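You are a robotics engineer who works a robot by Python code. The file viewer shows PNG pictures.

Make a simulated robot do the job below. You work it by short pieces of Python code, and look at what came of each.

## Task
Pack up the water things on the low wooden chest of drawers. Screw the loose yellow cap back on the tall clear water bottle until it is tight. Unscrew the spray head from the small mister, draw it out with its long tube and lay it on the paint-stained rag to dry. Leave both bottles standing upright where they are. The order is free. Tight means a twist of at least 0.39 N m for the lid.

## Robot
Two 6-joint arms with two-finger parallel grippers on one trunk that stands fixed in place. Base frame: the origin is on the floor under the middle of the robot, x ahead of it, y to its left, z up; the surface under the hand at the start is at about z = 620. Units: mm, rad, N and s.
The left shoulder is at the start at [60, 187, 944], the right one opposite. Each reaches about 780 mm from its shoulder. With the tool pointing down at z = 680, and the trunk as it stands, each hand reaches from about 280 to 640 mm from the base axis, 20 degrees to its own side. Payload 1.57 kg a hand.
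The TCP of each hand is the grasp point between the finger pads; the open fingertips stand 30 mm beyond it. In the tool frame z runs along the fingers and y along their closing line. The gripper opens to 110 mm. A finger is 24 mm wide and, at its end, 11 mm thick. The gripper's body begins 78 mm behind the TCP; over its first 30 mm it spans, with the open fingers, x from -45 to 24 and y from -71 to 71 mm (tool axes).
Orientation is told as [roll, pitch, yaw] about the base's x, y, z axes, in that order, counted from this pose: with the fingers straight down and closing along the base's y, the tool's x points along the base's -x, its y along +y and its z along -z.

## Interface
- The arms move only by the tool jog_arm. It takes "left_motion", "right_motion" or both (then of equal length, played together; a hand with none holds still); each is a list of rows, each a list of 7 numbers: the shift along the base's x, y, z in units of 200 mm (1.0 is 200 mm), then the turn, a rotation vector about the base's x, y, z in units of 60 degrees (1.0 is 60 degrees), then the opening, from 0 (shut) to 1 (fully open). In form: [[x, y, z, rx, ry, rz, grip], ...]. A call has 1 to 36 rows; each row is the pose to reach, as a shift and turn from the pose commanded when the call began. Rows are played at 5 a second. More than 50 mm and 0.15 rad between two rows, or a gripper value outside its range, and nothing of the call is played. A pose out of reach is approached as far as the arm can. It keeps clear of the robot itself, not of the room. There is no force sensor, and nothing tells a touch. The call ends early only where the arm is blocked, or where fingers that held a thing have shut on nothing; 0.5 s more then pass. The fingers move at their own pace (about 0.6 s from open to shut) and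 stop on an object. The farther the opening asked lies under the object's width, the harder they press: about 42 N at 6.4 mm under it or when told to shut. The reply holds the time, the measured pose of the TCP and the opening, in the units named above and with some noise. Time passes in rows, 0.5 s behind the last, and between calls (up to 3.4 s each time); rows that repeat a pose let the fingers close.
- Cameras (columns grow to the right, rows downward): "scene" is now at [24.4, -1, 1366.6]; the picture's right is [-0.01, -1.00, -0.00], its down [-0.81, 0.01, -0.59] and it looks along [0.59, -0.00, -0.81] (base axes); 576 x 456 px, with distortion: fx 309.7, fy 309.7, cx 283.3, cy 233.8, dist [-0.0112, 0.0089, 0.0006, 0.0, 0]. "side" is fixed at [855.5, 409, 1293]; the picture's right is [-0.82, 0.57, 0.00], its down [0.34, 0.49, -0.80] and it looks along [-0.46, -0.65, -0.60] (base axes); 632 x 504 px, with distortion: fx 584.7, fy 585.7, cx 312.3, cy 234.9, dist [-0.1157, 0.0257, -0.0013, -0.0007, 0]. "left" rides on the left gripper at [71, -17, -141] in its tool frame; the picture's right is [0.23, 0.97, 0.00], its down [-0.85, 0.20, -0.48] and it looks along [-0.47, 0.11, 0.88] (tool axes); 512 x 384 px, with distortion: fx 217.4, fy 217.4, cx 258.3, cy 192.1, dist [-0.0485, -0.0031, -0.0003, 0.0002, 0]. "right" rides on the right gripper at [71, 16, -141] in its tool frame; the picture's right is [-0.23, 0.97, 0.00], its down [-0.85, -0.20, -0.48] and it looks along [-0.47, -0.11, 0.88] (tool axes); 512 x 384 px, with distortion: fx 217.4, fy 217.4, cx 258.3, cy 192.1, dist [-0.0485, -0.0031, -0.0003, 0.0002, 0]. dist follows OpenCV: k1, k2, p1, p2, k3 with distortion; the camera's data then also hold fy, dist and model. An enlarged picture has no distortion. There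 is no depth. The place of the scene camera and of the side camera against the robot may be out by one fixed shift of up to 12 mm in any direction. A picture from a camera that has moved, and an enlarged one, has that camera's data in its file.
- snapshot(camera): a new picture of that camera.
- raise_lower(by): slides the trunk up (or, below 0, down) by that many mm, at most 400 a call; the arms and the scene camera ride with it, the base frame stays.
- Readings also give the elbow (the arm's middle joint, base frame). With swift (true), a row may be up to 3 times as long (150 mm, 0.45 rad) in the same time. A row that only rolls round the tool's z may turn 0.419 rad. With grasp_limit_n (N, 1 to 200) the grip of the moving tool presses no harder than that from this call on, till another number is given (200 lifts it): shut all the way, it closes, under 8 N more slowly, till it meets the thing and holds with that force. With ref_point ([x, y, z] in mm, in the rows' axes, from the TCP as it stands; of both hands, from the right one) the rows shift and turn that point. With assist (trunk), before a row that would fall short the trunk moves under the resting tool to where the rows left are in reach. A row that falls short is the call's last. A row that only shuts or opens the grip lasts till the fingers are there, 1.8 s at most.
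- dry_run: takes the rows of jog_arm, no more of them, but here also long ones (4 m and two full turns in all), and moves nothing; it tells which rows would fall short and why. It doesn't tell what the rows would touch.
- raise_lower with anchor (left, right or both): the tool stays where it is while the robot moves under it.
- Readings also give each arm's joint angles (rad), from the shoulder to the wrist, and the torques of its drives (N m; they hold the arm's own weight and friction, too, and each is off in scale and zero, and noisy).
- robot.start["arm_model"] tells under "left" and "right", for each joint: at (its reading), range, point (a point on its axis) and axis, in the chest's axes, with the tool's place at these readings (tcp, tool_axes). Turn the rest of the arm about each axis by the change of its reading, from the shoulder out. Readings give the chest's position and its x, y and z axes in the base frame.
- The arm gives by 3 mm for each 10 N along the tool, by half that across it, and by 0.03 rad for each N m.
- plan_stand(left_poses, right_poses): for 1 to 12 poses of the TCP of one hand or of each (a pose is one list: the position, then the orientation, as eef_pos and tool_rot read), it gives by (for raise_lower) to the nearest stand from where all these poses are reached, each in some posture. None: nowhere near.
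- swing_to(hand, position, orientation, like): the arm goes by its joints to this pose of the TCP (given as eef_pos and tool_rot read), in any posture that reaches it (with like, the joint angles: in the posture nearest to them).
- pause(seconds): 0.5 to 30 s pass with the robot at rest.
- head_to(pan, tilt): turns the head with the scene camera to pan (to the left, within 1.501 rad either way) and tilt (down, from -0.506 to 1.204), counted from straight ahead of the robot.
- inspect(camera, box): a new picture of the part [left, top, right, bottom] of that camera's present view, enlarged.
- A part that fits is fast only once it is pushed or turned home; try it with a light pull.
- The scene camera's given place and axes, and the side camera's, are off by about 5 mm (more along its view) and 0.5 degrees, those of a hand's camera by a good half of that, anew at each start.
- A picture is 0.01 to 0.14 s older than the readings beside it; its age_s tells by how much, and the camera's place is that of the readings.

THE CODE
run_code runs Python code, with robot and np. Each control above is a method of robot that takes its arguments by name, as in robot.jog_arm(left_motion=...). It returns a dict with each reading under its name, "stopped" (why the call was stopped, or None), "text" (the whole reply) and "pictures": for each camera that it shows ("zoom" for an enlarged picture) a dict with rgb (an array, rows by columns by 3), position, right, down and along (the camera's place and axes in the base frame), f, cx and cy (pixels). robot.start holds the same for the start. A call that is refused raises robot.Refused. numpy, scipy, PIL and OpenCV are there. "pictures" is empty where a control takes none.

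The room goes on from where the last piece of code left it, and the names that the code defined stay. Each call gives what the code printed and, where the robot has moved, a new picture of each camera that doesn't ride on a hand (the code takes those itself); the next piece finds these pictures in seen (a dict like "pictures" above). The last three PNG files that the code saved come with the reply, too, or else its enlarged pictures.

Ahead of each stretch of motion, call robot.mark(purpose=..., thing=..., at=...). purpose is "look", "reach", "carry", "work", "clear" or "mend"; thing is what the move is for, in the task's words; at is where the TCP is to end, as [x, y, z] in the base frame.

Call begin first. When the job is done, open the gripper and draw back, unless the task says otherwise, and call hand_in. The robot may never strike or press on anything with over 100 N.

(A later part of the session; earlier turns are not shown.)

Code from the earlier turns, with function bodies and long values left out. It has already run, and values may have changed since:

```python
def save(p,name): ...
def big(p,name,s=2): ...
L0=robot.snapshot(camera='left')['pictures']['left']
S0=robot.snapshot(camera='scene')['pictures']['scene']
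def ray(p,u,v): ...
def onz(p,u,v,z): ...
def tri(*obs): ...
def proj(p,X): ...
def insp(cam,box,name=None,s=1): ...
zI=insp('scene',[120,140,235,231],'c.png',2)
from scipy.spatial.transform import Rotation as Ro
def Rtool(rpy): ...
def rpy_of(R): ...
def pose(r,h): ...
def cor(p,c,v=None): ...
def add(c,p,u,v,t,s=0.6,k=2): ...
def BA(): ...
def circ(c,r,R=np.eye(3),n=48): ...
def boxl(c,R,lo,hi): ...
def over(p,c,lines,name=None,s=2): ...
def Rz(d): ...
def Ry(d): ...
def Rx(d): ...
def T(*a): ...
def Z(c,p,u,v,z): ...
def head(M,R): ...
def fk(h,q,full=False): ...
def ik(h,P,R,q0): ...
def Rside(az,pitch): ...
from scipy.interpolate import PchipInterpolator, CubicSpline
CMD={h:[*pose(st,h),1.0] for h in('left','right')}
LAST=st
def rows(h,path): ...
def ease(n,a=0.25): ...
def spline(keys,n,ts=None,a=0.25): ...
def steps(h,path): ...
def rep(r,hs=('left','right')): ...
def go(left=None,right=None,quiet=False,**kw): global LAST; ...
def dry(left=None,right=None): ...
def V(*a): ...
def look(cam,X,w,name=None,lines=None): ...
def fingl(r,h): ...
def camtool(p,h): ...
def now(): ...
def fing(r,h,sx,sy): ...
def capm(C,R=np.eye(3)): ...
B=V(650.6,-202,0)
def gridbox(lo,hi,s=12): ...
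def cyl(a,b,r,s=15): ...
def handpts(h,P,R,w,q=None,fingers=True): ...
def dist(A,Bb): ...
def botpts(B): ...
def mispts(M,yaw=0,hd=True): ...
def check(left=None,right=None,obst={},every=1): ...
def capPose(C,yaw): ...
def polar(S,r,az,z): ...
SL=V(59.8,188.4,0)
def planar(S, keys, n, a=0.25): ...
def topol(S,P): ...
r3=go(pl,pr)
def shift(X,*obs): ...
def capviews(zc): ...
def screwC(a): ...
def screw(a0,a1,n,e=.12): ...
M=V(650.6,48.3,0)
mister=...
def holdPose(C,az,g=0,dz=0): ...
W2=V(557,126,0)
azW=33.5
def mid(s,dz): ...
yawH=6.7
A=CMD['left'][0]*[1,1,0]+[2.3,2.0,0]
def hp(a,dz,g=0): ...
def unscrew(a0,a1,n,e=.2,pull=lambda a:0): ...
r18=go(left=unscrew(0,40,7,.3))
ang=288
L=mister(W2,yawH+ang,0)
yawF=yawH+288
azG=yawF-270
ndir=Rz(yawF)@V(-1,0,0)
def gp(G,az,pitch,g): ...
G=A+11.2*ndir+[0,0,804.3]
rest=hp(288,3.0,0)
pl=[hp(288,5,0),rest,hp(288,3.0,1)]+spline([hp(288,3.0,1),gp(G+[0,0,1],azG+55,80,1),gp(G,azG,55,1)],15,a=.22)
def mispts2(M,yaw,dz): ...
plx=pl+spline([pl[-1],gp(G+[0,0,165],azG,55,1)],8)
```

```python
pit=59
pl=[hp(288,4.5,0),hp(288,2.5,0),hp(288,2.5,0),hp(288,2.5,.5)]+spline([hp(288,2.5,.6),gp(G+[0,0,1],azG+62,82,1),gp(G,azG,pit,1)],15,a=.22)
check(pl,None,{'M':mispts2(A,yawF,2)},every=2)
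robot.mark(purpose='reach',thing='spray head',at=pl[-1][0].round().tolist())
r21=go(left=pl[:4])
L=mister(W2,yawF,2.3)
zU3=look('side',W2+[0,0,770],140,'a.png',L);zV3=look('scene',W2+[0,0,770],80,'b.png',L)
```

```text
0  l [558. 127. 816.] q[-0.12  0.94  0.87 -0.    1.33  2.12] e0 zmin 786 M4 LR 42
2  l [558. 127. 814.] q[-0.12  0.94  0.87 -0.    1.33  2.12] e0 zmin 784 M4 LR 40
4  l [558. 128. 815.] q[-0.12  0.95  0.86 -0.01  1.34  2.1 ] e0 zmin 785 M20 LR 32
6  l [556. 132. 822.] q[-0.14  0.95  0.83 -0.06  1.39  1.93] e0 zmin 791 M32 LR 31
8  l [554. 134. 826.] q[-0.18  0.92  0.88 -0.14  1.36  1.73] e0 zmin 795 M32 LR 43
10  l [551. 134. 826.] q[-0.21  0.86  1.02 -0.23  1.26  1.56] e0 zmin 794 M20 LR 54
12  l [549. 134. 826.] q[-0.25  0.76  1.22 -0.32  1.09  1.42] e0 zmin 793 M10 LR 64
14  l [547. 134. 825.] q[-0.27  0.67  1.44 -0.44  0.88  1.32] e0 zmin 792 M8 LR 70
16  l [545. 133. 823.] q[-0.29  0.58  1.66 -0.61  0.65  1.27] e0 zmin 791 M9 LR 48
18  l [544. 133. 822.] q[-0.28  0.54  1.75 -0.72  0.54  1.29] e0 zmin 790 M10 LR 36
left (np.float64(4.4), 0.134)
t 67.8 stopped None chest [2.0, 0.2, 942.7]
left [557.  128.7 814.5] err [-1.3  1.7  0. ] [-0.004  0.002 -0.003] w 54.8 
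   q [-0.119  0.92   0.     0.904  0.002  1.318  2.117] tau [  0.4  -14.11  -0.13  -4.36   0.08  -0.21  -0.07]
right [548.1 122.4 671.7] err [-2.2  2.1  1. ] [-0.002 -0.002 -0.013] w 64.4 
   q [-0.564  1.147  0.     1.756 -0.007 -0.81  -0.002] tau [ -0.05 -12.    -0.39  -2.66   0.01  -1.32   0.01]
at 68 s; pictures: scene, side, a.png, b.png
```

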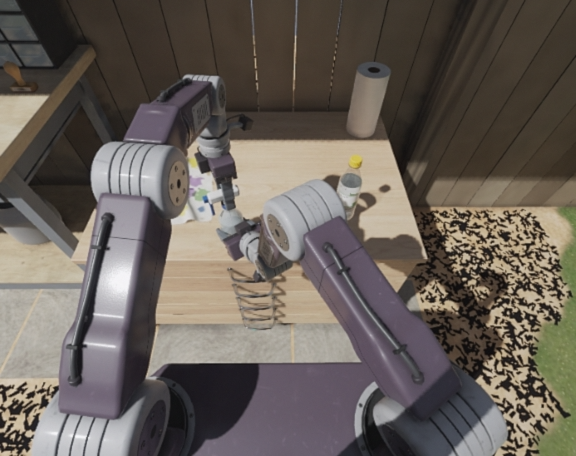

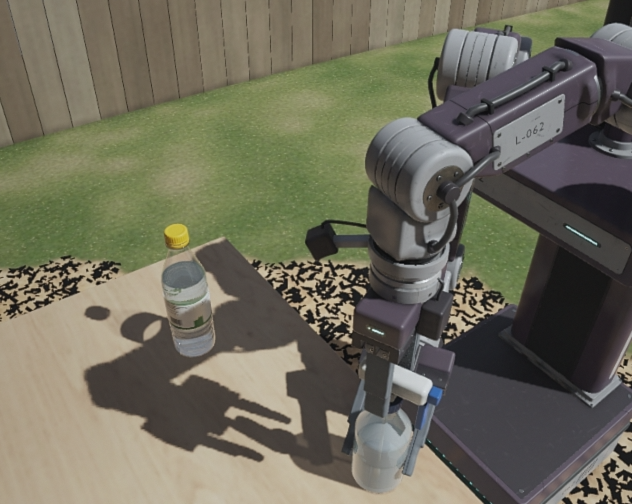

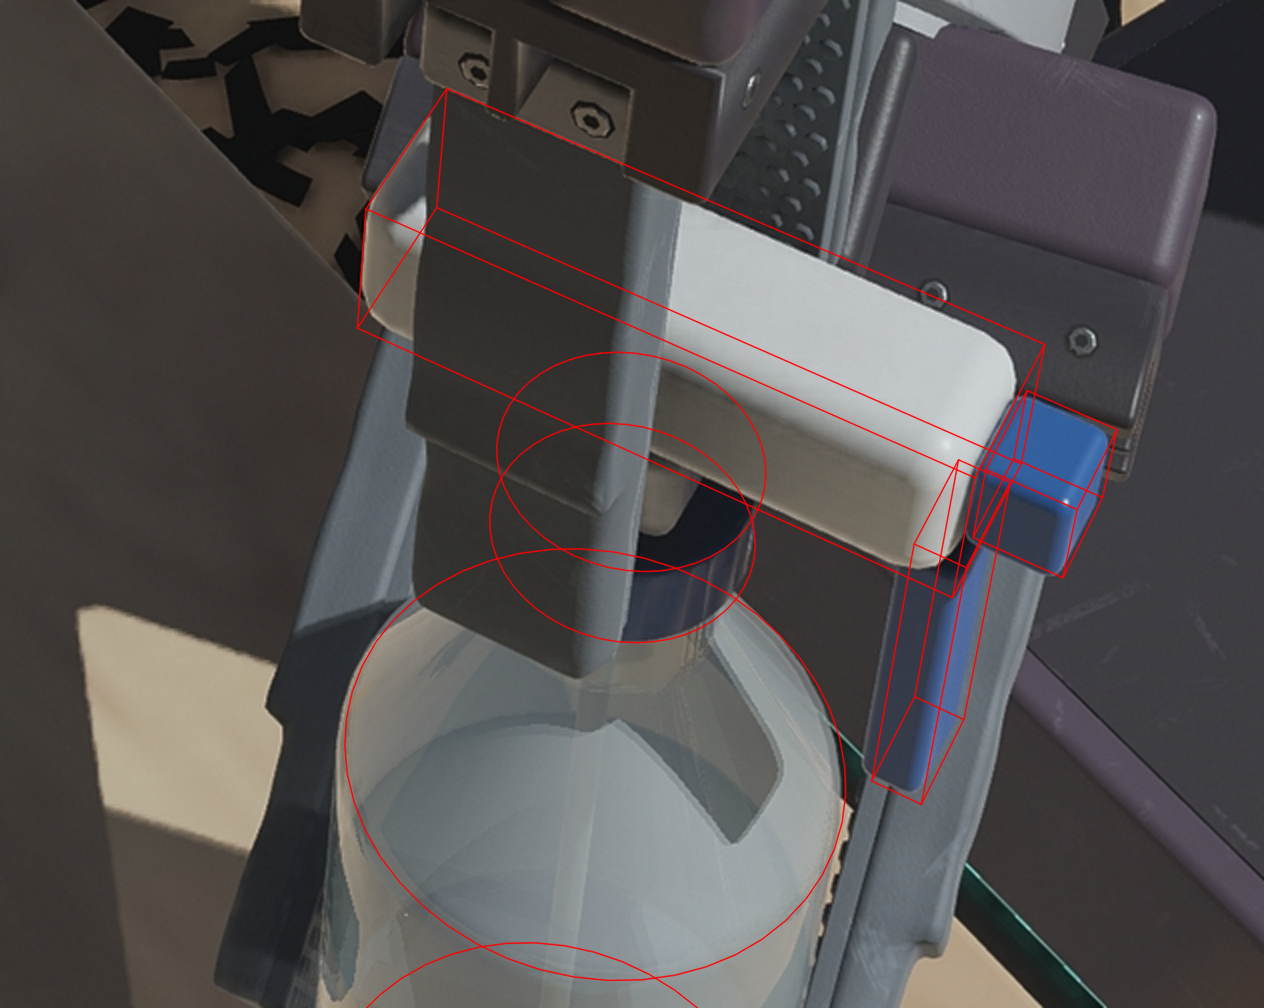

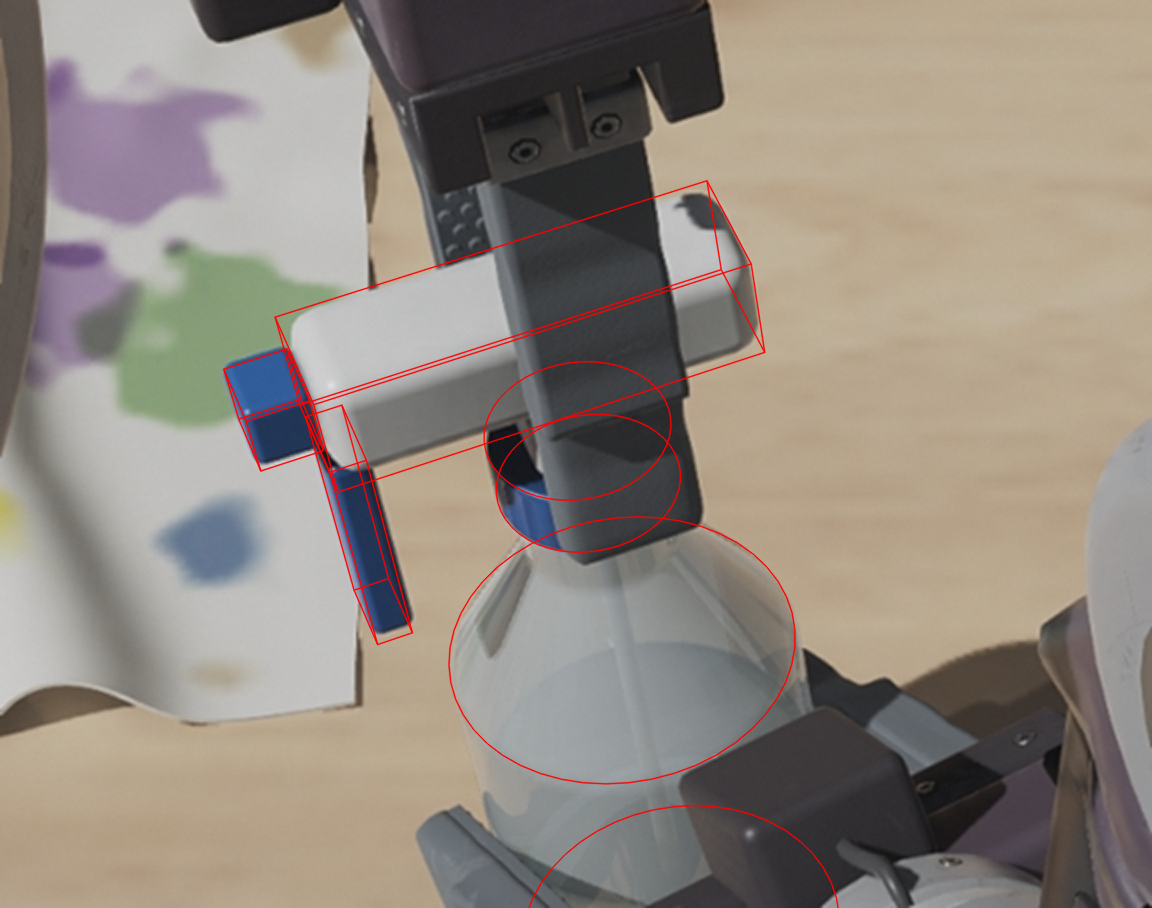

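```python
r22=go(left=pl[4:])
n22=now();L=mister(W2,yawF,2.8)+fingl(n22,'left');Pn,Rn=pose(n22,'left');print(Pn+21*Rn[:,2], W2+11.2*ndir)
zU4=look('side',W2+[0,5,790],200,'a.png',L);zV4=look('scene',W2+[0,0,790],90,'b.png',L);zW4=look('left',W2+[0,10,790],260,'c.png',L)
```

```text
t 71.0 stopped None chest [1.6, 0.2, 942.7]
left [541.9 134.4 822.3] err [-1.9  1.7 -0. ] [-0.004  0.    -0.   ] w 110.0 
   q [-0.281  0.524  0.     1.775 -0.719  0.531  1.285] tau [  0.33 -11.04  -0.21  -4.43  -0.34  -0.36  -0.04]
right [548.2 122.4 671.7] err [-2.1  2.1  1. ] [-0.002 -0.002 -0.013] w 64.4 
   q [-0.564  1.148  0.     1.754 -0.007 -0.81  -0.002] tau [  0.26 -12.31  -0.35  -2.74  -0.02  -1.17   0.06]
[552.44  138.902 804.54 ] [552.32  136.175   0.   ]
at 71 s; pictures: scene, side, a.png, b.png, c.png
```

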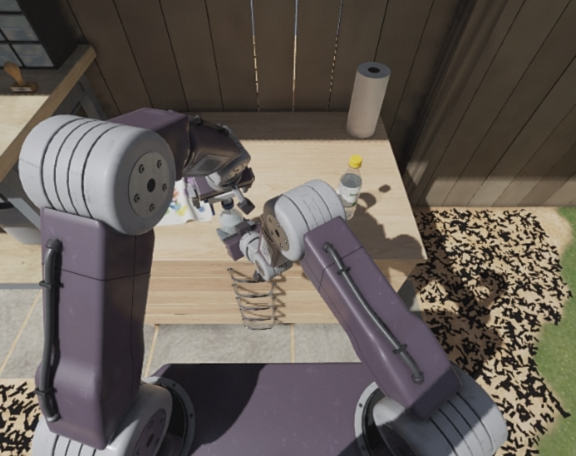

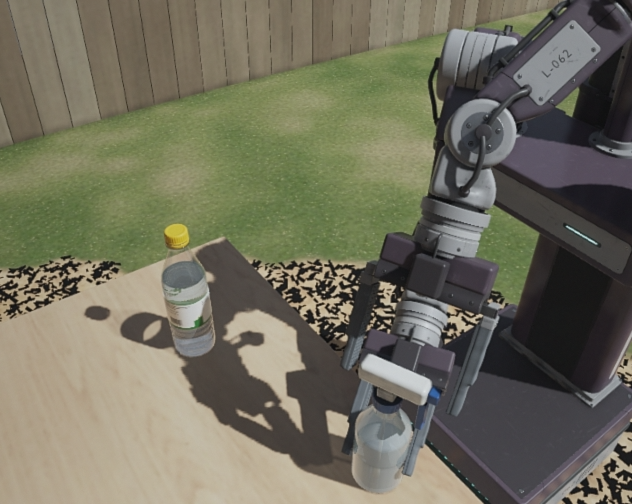

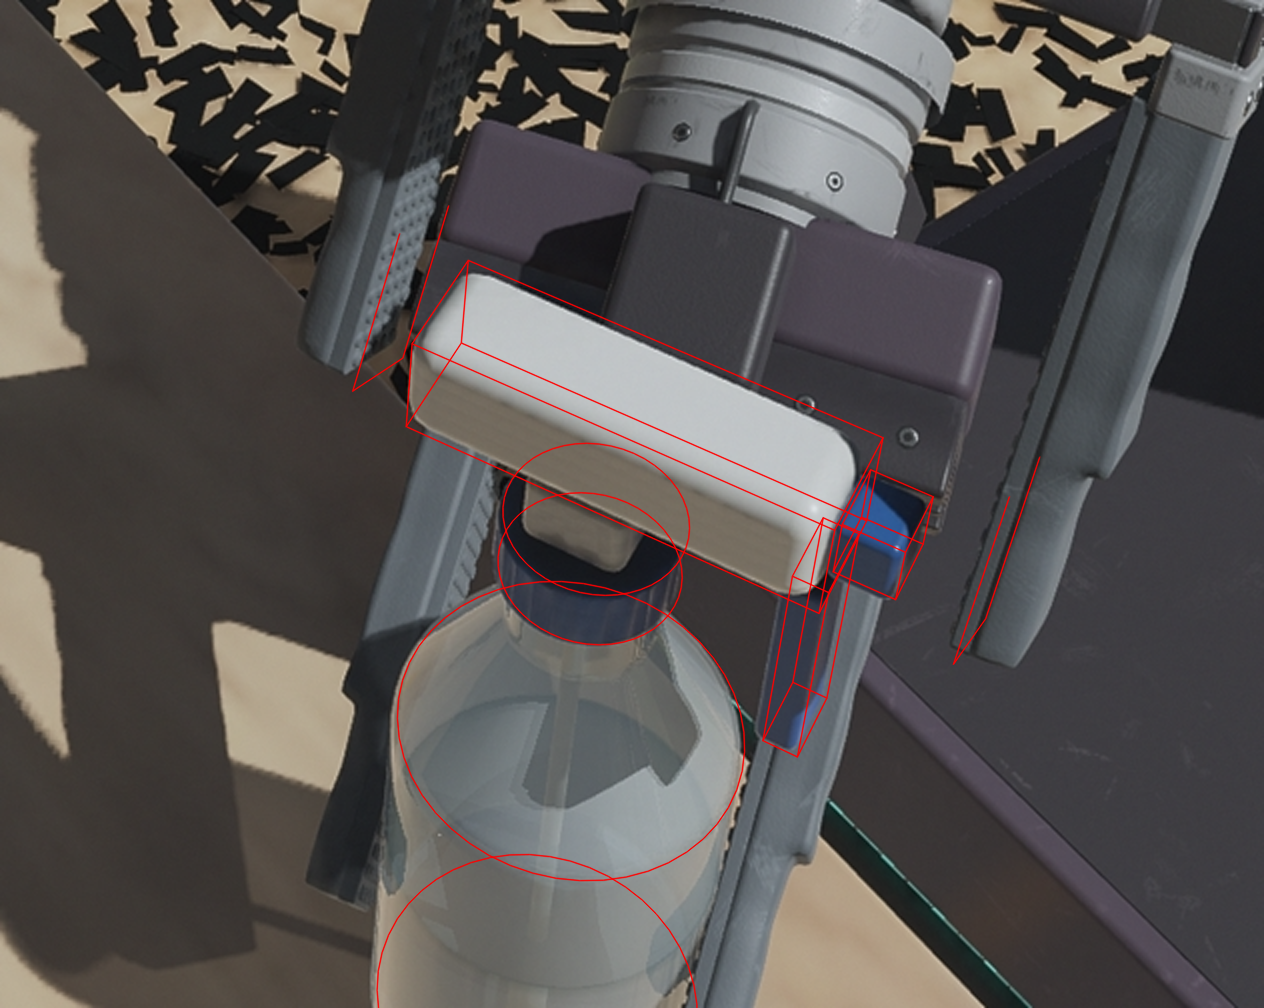

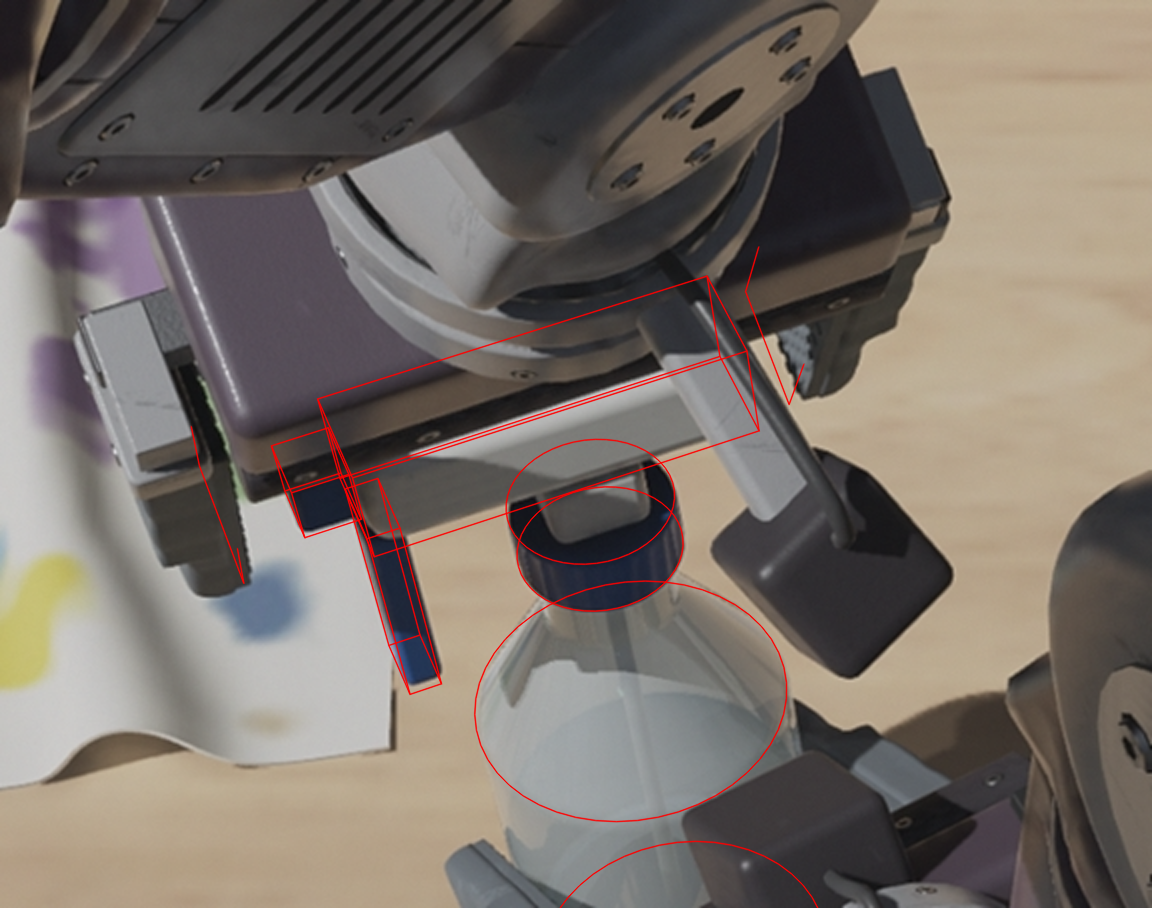

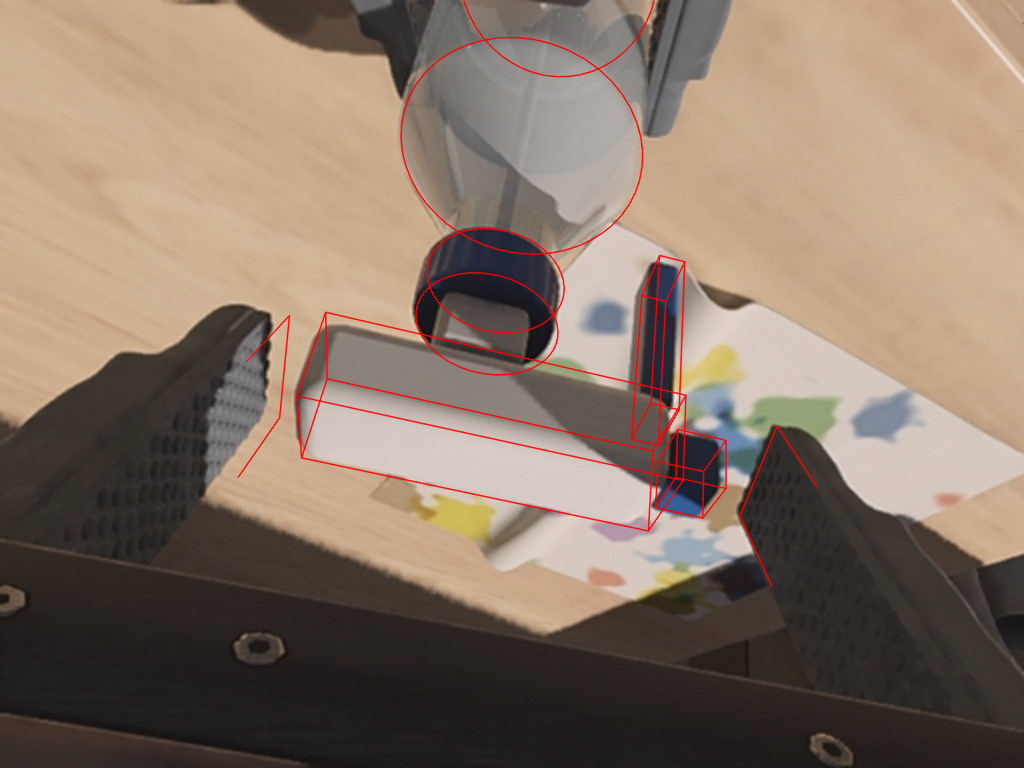

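```python
G1=G-0.7*ndir
r23=go(left=[gp(G1,azG,pit,.9),gp(G1,azG,pit,0),gp(G1,azG,pit,0)])
ok=84<r23['left_width']<92
if ok:
    robot.mark(purpose='work',thing='spray head',at=gp(G1+[0,0,168],azG,pit,0)[0].round().tolist())
    r24=go(left=[gp(G1+[0,0,z],azG+z*.3,pit,0) for z in(2,4,6)])
    ok=r24['right_joint torques'][5]<-.6 and not r24['stopped']
if ok:
    r25=go(left=spline([CMD['left'],gp(G1+[0,0,168],azG-8,pit,0)],16,a=.3))
n25=now();Pn,Rn=pose(n25,'left');dz=(Pn+21*Rn[:,2])[2]-804.5;print(dz)
L=mister(W2,yawF-8*ok,2.8+dz)
zU5=look('side',W2+[0,5,850],330,'a.png',L);zV5=look('scene',W2+[0,0,800],120,'b.png',L);zW5=look('left',W2+[0,10,880],300,'c.png',L)
```

```text
t 72.2 stopped None chest [1.7, 0.1, 942.7]
left [542.3 133.2 823.7] err [-1.8  1.2  1.4] [ 0.001  0.005 -0.001] w 88.9 
   q [-0.283  0.527  0.     1.766 -0.716  0.541  1.279] tau [  0.32 -11.21  -0.23  -4.32  -0.23  -0.39  -0.06]
right [548.2 122.4 671.7] err [-2.1  2.1  1. ] [-0.002 -0.002 -0.013] w 64.4 
   q [-0.564  1.147  0.     1.754 -0.007 -0.81  -0.002] tau [  0.11 -11.98  -0.29  -2.63   0.04  -1.22   0.02]
t 73.2 stopped None chest [1.7, 0.1, 942.7]
left [541.8 132.7 828.4] err [-2.4  1.   0.1] [-0.     0.     0.001] w 88.9 
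   q [-0.291  0.52   0.     1.752 -0.712  0.572  1.309] tau [ -0.11 -11.1   -0.21  -4.82  -0.38  -0.19  -0.03]
right [548.1 122.5 671.7] err [-2.2  2.2  1. ] [-0.004 -0.001 -0.015] w 64.4 
   q [-0.564  1.147  0.     1.754 -0.007 -0.808 -0.002] tau [  0.35 -12.11  -0.24  -2.38   0.01  -1.29   0.06]
t 76.8 stopped None chest [1.6, 0.2, 942.7]
left [541.6 133.5 990. ] err [-2.   0.1 -0.3] [-0.004 -0.001  0.006] w 88.9 
   q [-0.244  0.304  0.     1.426 -0.326  0.958  0.668] tau [-0.12 -9.38 -0.09 -5.54 -0.32 -0.61 -0.03]
right [548.2 122.5 671.7] err [-2.1  2.2  1. ] [-0.002 -0.002 -0.013] w 64.4 
   q [-0.564  1.148  0.     1.754 -0.007 -0.808 -0.002] tau [  0.23 -12.29  -0.11  -2.52   0.01  -1.19   0.06]
167.01991913651443
at 77 s; pictures: scene, side, a.png, b.png, c.png
```

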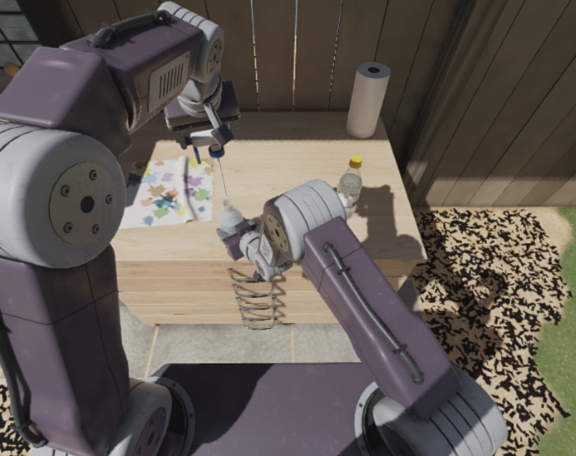

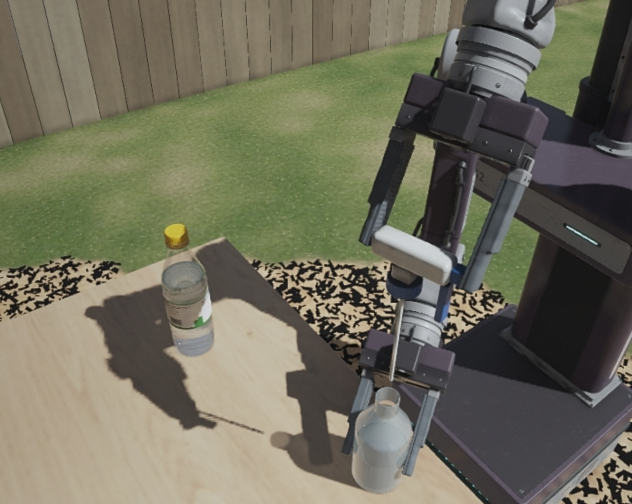

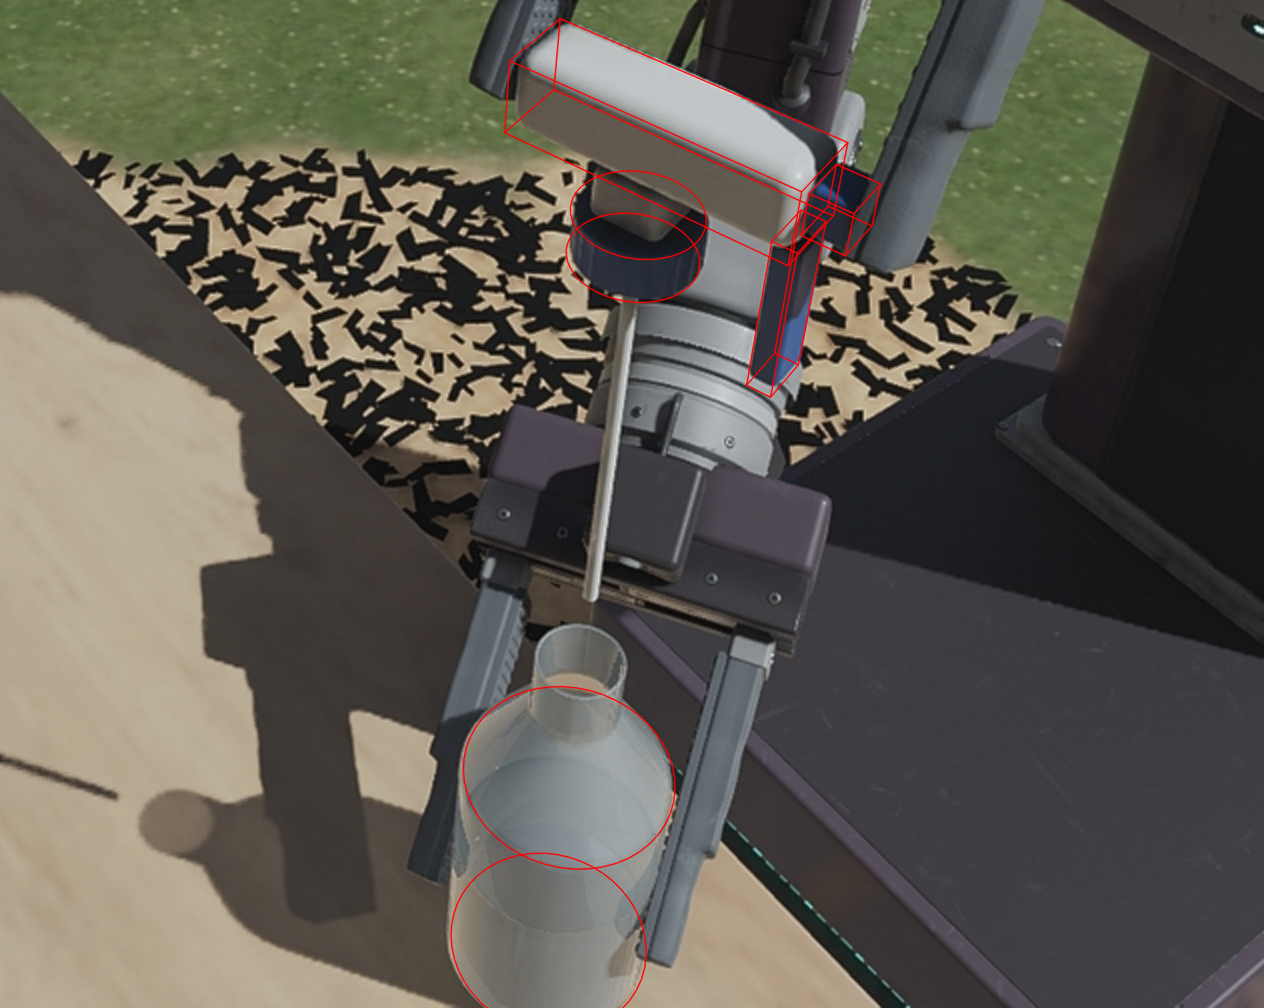

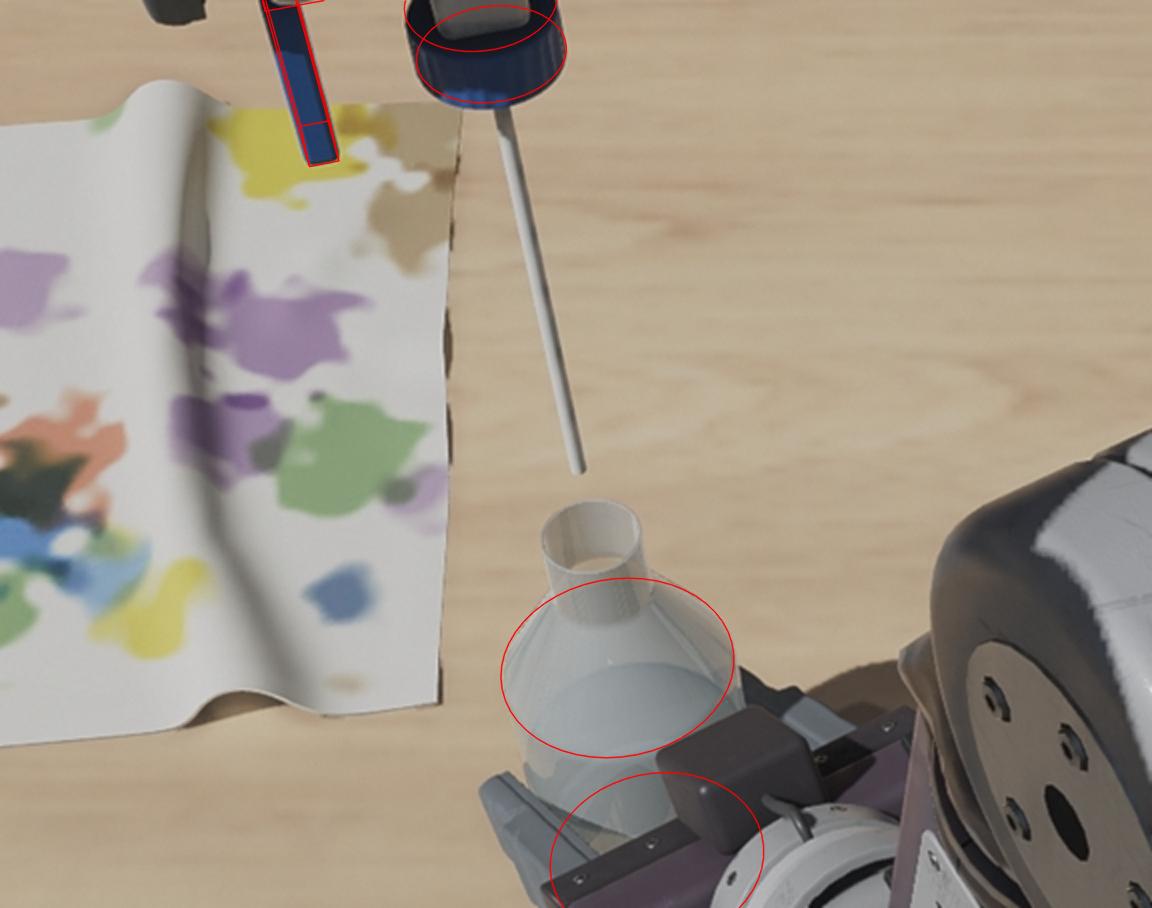

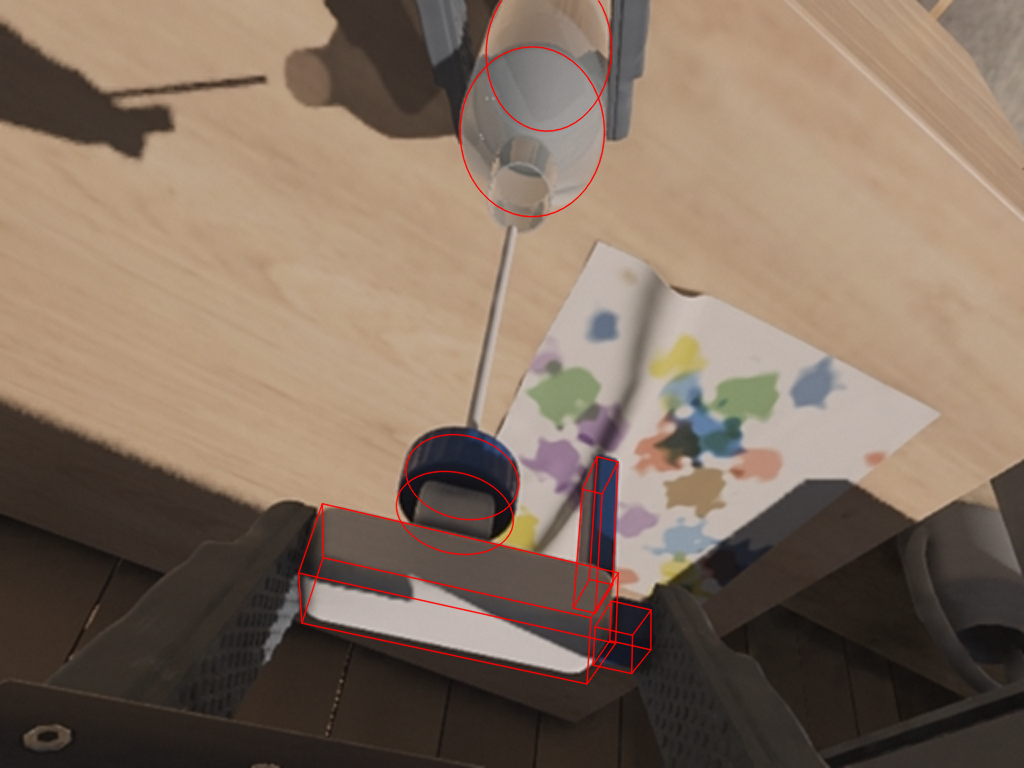

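```python
tipW=T(('scene',zV5,579,472),('side',zU5,591,597));print(tipW)
tipT=Rn.T@(tipW[0]-Pn);colT=Rn.T@(W2+[0,0,770+dz]-Pn);print(tipT,colT,np.degrees(np.arctan2(*(tipT-colT)[[0,2]])))
print([Z('left',zW5,u,v,622) for u,v in[(939,414),(597,241),(700,295)]])
GL=V(675,394,640.0);azL=topol(SL,GL)[1];PL,RL,_=gp(GL,azL,33,0);print(PL+RL@tipT,PL+RL@colT)
k0=topol(SL,CMD['left'][0]);kE=topol(SL,PL+[0,0,22])
X=np.array([k0+[pit,azG-8-k0[1]],[520,13,915,52,1.5],[560,17,820,44,0],[605,azL,725,36,0],kE+[33,0]],float);d=np.diff(X,axis=0)
ts=np.r_[0,np.cumsum(np.sqrt(d[:,0]**2+(9*d[:,1])**2+d[:,2]**2))];N=23
Y=PchipInterpolator(ts/ts[-1],X)(ease(N,.28))
pl=[(polar(SL,*y[:3]),Rside(y[1]+y[4],y[3]),0) for y in Y]
def mid(s,dz): return holdPose(W2+(M-W2)*s,azW+(26-azW)*s,0,dz)
pr=[CMD['right']]*6+spline([CMD['right'],mid(.04,5),mid(.5,8),mid(.96,5),mid(1,-1.2)],17,ts=[0,1,3,5,6],a=.4)
check(pl,pr,{'B':botpts(B)},every=2)
for (P,R,_),(Q,S,_) in list(zip(pl,pr))[::2]: print((P+R@tipT).round(), round(dist(cyl(P+R@tipT,P+R@colT,3),mispts((Q+12*S[:,2])*[1,1,0],hd=False))))
d=dry(pl,pr)
```

```text
(array([555.1, 124.8, 797.2]), [0.3, 0.3])
[ 90.525 -13.347 170.047] [ 16.871 -13.366  51.178] 31.783237973064583
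[array([585.4, 486.3, 622. ]), array([618.8, 202. , 622. ]), array([610.8, 279.4, 622. ])]
[751.026 405.335 482.903] [694.527 386.433 609.415]
0  l [544. 137. 990.] q[-0.23  0.32  1.41 -0.32  0.96  0.65] e0 zmin 958 B333 r [550. 120. 671.] q[-0.54  1.16  1.74 -0.05 -0.8   0.01] e0 zmin 645 B231 LR 103
2  l [548. 164. 987.] q[-0.16  0.31  1.45 -0.28  0.9   0.56] e0 zmin 955 B355 r [550. 120. 671.] q[-0.54  1.16  1.74 -0.05 -0.8   0.01] e0 zmin 645 B231 LR 124
4  l [553. 209. 975.] q[-0.03  0.3   1.52 -0.22  0.79  0.4 ] e0 zmin 943 B391 r [550. 120. 671.] q[-0.54  1.16  1.74 -0.05 -0.8   0.01] e0 zmin 645 B231 LR 156
6  l [558. 255. 954.] q[ 0.09  0.31  1.6  -0.14  0.64  0.24] e0 zmin 923 B426 r [550. 120. 671.] q[-0.54  1.16  1.74 -0.05 -0.8   0.01] e0 zmin 646 B231 LR 190
8  l [564. 292. 928.] q[ 0.19  0.35  1.67 -0.08  0.48  0.11] e0 zmin 897 B447 r [551. 119. 674.] q[-0.54  1.15  1.74 -0.05 -0.8   0.01] e0 zmin 648 B230 LR 199
10  l [571. 319. 896.] q[ 0.24  0.41  1.74 -0.05  0.3   0.06] e0 zmin 866 B459 r [557. 115. 677.] q[-0.53  1.14  1.73 -0.06 -0.79  0.02] e0 zmin 651 B224 LR 202
12  l [585. 341. 850.] q[ 0.28  0.53  1.79 -0.05  0.06  0.05] e0 zmin 820 B464 r [578.  97. 678.] q[-0.48  1.15  1.69 -0.09 -0.75  0.03] e0 zmin 653 B201 LR 200
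14  l [602. 358. 803.] q[ 0.3   0.69  1.79  0.   -0.16 -0.  ] e0 zmin 774 B464 r [603.  77. 679.] q[-0.42  1.17  1.62 -0.12 -0.7   0.05] e0 zmin 654 B174 LR 199
16  l [620. 373. 757.] q[ 0.32  0.86  1.72  0.   -0.35 -0.  ] e0 zmin 729 B467 r [628.  56. 678.] q[-0.37  1.2   1.53 -0.16 -0.64  0.07] e0 zmin 652 B147 LR 208
18  l [639. 382. 714.] q[ 0.32  1.04  1.61  0.   -0.46  0.  ] e0 zmin 687 B467 r [640.  46. 676.] q[-0.34  1.22  1.48 -0.17 -0.62  0.08] e0 zmin 650 B134 LR 213
20  l [653. 387. 684.] q[ 0.32  1.17  1.48  0.   -0.5   0.  ] e0 zmin 658 B468 r [643.  44. 672.] q[-0.34  1.24  1.46 -0.18 -0.61  0.09] e0 zmin 646 B131 LR 216
22  l [658. 388. 673.] q[ 0.32  1.22  1.43  0.   -0.5   0.  ] e0 zmin 647 B469 r [643.  44. 670.] q[-0.34  1.24  1.46 -0.18 -0.61  0.09] e0 zmin 644 B131 LR 217
left (np.float64(27.8), 0.037)
right (np.float64(16.7), 0.018)
[558. 127. 798.] 26
[563. 155. 794.] 21
[571. 200. 783.] 55
[583. 247. 763.] 97
[595. 286. 738.] 130
[612. 316. 708.] 164
[638. 343. 664.] 204
[667. 365. 621.] 238
[697. 384. 580.] 273
[725. 397. 542.] 294
[744. 403. 515.] 302
[751. 405. 505.] 305
every row is in reach
at 77 s; pictures: scene, side
```

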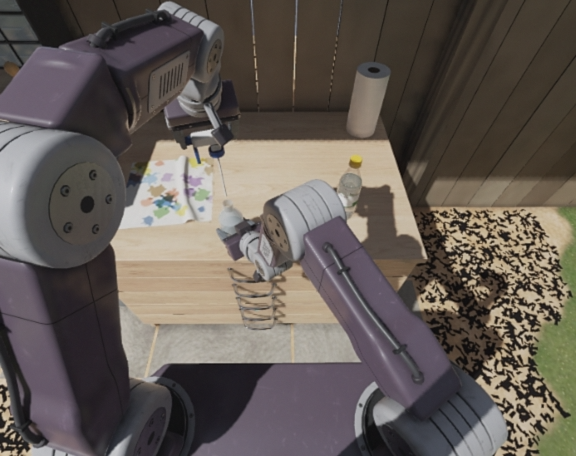

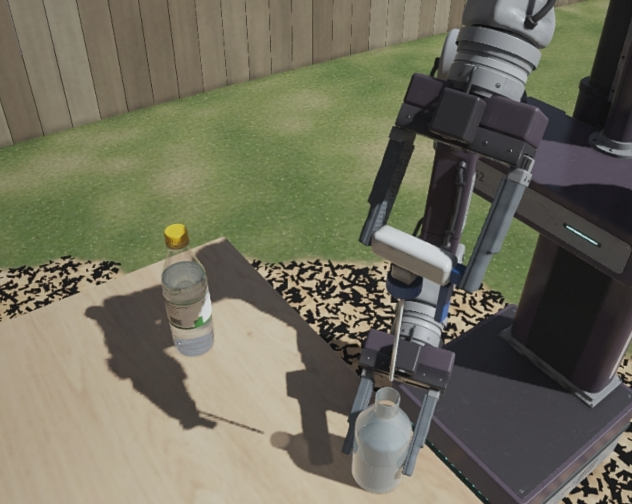

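```python
GL=V(668,410,640.0);RL=Rside(-5,33.8)@Rz(180);PL=GL-21*RL[:,2];print(PL,PL+RL@tipT,PL+RL@colT)
q0,_=ik('left',*CMD['left'][:2],LAST['left_joint angles']);q1,e=ik('left',PL+[0,0,22],RL,[.5,1.2,0,1.3,2.2,.7,1.1]);print(q0,q1,e)
N=28;S=ease(N,.22)
Rj=[fk('left',q0+(q1-q0)*s)[1] for s in np.r_[ease(N-2,.22),1,1]];Rj=[Ro.from_matrix(R).as_matrix() for R in Rj]
Pp=PchipInterpolator([0,.35,.7,1],np.array([CMD['left'][0],[580,295,930],[630,395,800],PL+[0,0,22]]))(S)
pl=[(P,R,0) for P,R in zip(Pp,Rj)];pl[-1]=(PL+[0,0,22],RL,0)
pr=[CMD['right']]*9+spline([CMD['right'],mid(.04,5),mid(.5,8),mid(.96,5),mid(1,-1.2)],19,ts=[0,1,3,5,6],a=.4)
check(pl,pr,{'B':botpts(B)},every=2)
for (P,R,_),(Q,S_,_) in list(zip(pl,pr))[1::2]: print((P+R@tipT).round(), round(dist(cyl(P+R@tipT,P+R@colT,3),mispts((Q+12*S_[:,2])*[1,1,0],hd=False))))
d=dry(pl,pr)
```

```text
[650.616 411.521 651.682] [842.715 408.113 632.31 ] [703.497 420.312 637.231]
[-0.245  0.322  0.     1.407 -0.326  0.962  0.662] [0.553 1.287 0.    1.227 1.975 0.57  0.708] 2.8678082418130686e-13
0  l [544. 136. 990.] q[-0.23  0.32  1.4  -0.31  0.97  0.65] e0 zmin 958 B332 r [550. 120. 671.] q[-0.54  1.16  1.74 -0.05 -0.8   0.01] e0 zmin 645 B231 LR 104
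2  l [548. 159. 986.] q[-0.13  0.35  1.34 -0.16  1.    0.56] e0 zmin 951 B348 r [550. 120. 671.] q[-0.54  1.16  1.74 -0.05 -0.8   0.01] e0 zmin 645 B231 LR 133
4  l [554. 195. 977.] q[0.04 0.42 1.24 0.06 1.08 0.46] e0 zmin 939 B376 r [550. 120. 671.] q[-0.54  1.16  1.74 -0.05 -0.8   0.01] e0 zmin 645 B231 LR 178
6  l [563. 236. 962.] q[0.21 0.54 1.11 0.26 1.18 0.44] e0 zmin 922 B407 r [550. 120. 671.] q[-0.54  1.16  1.74 -0.05 -0.8   0.01] e0 zmin 645 B231 LR 188
8  l [573. 272. 944.] q[0.34 0.66 0.99 0.42 1.26 0.48] e0 zmin 904 B437 r [550. 120. 671.] q[-0.54  1.16  1.74 -0.05 -0.8   0.01] e0 zmin 645 B231 LR 198
10  l [583. 303. 924.] q[0.45 0.78 0.9  0.56 1.3  0.57] e0 zmin 882 B466 r [550. 120. 672.] q[-0.54  1.16  1.74 -0.05 -0.8   0.01] e0 zmin 646 B231 LR 209
12  l [595. 334. 898.] q[0.53 0.9  0.84 0.69 1.29 0.68] e0 zmin 854 B494 r [552. 119. 675.] q[-0.54  1.15  1.74 -0.05 -0.8   0.02] e0 zmin 649 B229 LR 220
14  l [609. 362. 865.] q[0.6  1.   0.83 0.82 1.21 0.79] e0 zmin 823 B508 r [560. 113. 677.] q[-0.52  1.15  1.73 -0.06 -0.78  0.02] e0 zmin 652 B221 LR 226
16  l [622. 384. 830.] q[0.63 1.07 0.89 0.96 1.09 0.87] e0 zmin 790 B519 r [580.  96. 679.] q[-0.47  1.15  1.68 -0.09 -0.74  0.03] e0 zmin 653 B199 LR 234
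18  l [631. 396. 795.] q[0.64 1.09 1.04 1.15 0.92 0.89] e0 zmin 759 B526 r [602.  78. 679.] q[-0.42  1.17  1.62 -0.12 -0.7   0.05] e0 zmin 654 B175 LR 242
20  l [638. 403. 761.] q[0.62 1.11 1.19 1.42 0.75 0.86] e0 zmin 728 B533 r [625.  59. 678.] q[-0.37  1.2   1.55 -0.15 -0.65  0.07] e0 zmin 653 B151 LR 249
22  l [645. 408. 725.] q[0.59 1.16 1.27 1.72 0.63 0.8 ] e0 zmin 696 B531 r [639.  47. 676.] q[-0.34  1.22  1.49 -0.17 -0.62  0.08] e0 zmin 651 B135 LR 252
24  l [649. 411. 694.] q[0.56 1.22 1.27 1.93 0.57 0.73] e0 zmin 667 B528 r [643.  44. 673.] q[-0.34  1.23  1.47 -0.18 -0.61  0.09] e0 zmin 647 B132 LR 252
26  l [650. 412. 676.] q[0.55 1.28 1.23 1.97 0.57 0.71] e0 zmin 649 B528 r [643.  44. 670.] q[-0.34  1.24  1.46 -0.18 -0.61  0.09] e0 zmin 645 B131 LR 253
27  l [651. 412. 674.] q[0.55 1.29 1.23 1.98 0.57 0.71] e0 zmin 647 B528 r [643.  44. 670.] q[-0.34  1.24  1.46 -0.18 -0.61  0.09] e0 zmin 644 B131 LR 253
left (np.float64(22.7), 0.145)
right (np.float64(14.9), 0.016)
[555. 125. 797.] 24
[552. 129. 795.] 21
[557. 134. 795.] 20
[573. 140. 798.] 22
[599. 149. 802.] 38
[635. 164. 806.] 72
[679. 191. 801.] 118
[726. 226. 790.] 167
[769. 266. 774.] 213
[803. 308. 753.] 262
[827. 356. 724.] 308
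[838. 394. 690.] 333
[842. 408. 664.] 339
[843. 408. 654.] 340
every row is in reach
at 77 s; pictures: scene, side
```

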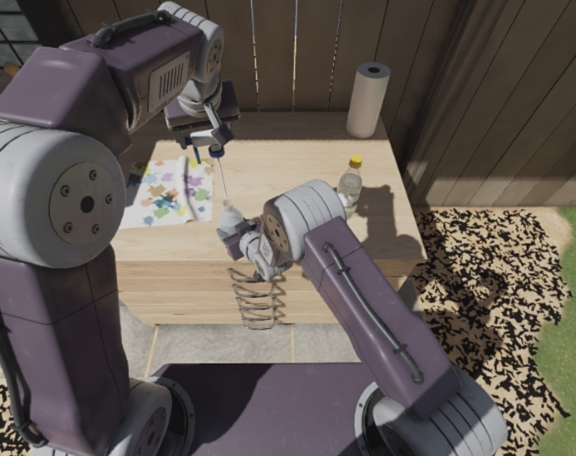

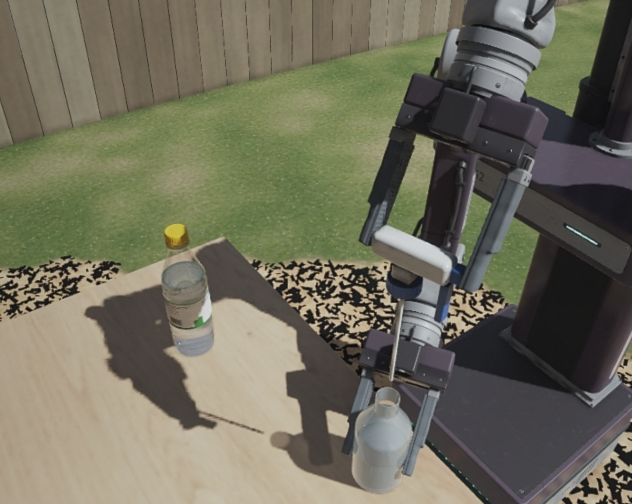

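```python
zs=insp('scene',[0,0,200,300]);
p=r3['pictures'].get('scene') if r3['pictures'] else None
zl=robot.snapshot(camera='left')['pictures']['left'];big(zl,'a.png')
for z in(0,620,750,850,950): print(z,onz(cor(S0,'scene'),0,178,z).round(),onz(cor(S0,'scene'),95,48,z).round(),onz(cor(S0,'scene'),78,283,z).round(),Z('left',L0,820,385,z),Z('left',L0,1020,490,z),Z('left',L0,852,640,z))
```

```text
0 [1457. 1734.    0.] [3243. 1771.    0.] [728. 974.   0.] [ 784.3 1147.5    0. ] [1004.  2238.6    0. ] [1993. 2129.    0.]
620 [806. 940. 620.] [1779.  960.  620.] [410. 527. 620.] [569.7 578.2 620. ] [ 670.9 1080.6  620. ] [1126.3 1030.2  620. ]
750 [670. 774. 750.] [1472.  790.  750.] [343. 433. 750.] [524.8 458.9 750. ] [601.1 837.8 750. ] [944.6 799.8 750. ]
850 [565. 645. 850.] [1235.  659.  850.] [292. 360. 850.] [490.2 367.  850. ] [547.4 651.1 850. ] [804.8 622.6 850. ]
950 [460. 517. 950.] [999. 529. 950.] [240. 288. 950.] [455.6 275.2 950. ] [493.7 464.3 950. ] [665.1 445.3 950. ]
at 77 s; pictures: a.png
```

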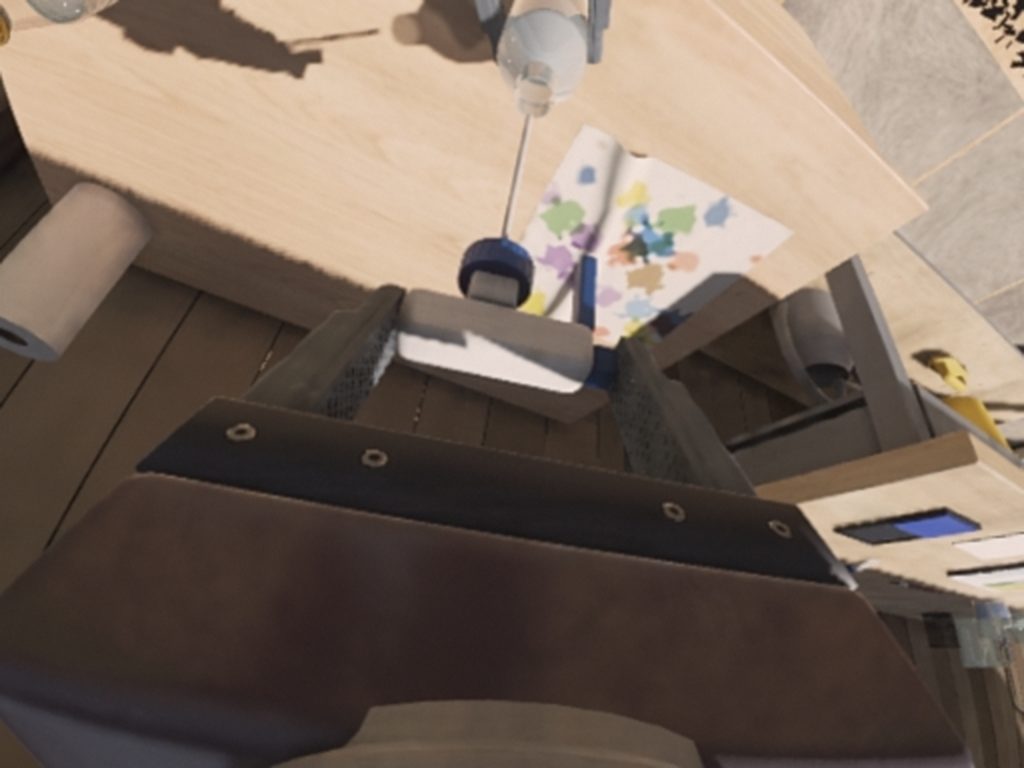

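```python
robot.mark(purpose='carry',thing='spray head',at=PL.round().tolist())
r26=go(pl,pr)
n26=now();Pn,Rn=pose(n26,'left');print(Pn+Rn@tipT,Pn+Rn@colT)
Lt=[np.array([Pn+Rn@tipT,Pn+Rn@colT])]+fingl(n26,'left')
zV6=look('scene',V(740,390,640),130,'a.png',Lt)
zW6=robot.snapshot(camera='left')['pictures']['left'];over(zW6,'left',Lt,'b.png')
look('side',M+[0,0,700],200,'c.png',mister(M)[:2]);
```

```text
t 83.3 stopped None chest [2.2, 0.9, 942.7]
left [649.9 411.6 674.8] err [-0.7  0.1  1.1] [-0.    -0.    -0.001] w 88.9 
   q [0.559 1.271 0.    1.255 1.988 0.581 0.686] tau [ -0.11 -15.12  -0.2   -4.06   0.43   0.75   0.01]
right [641.7  44.9 672. ] err [-1.6  1.2  2.2] [-0.002 -0.003 -0.001] w 64.4 
   q [-0.342  1.223  0.     1.494 -0.164 -0.63   0.075] tau [ -0.11 -12.76  -0.25  -3.37  -0.02  -1.24   0.07]
[841.455 406.279 655.482] [702.247 418.725 660.038]
at 83 s; pictures: scene, side, a.png, b.png, c.png
```

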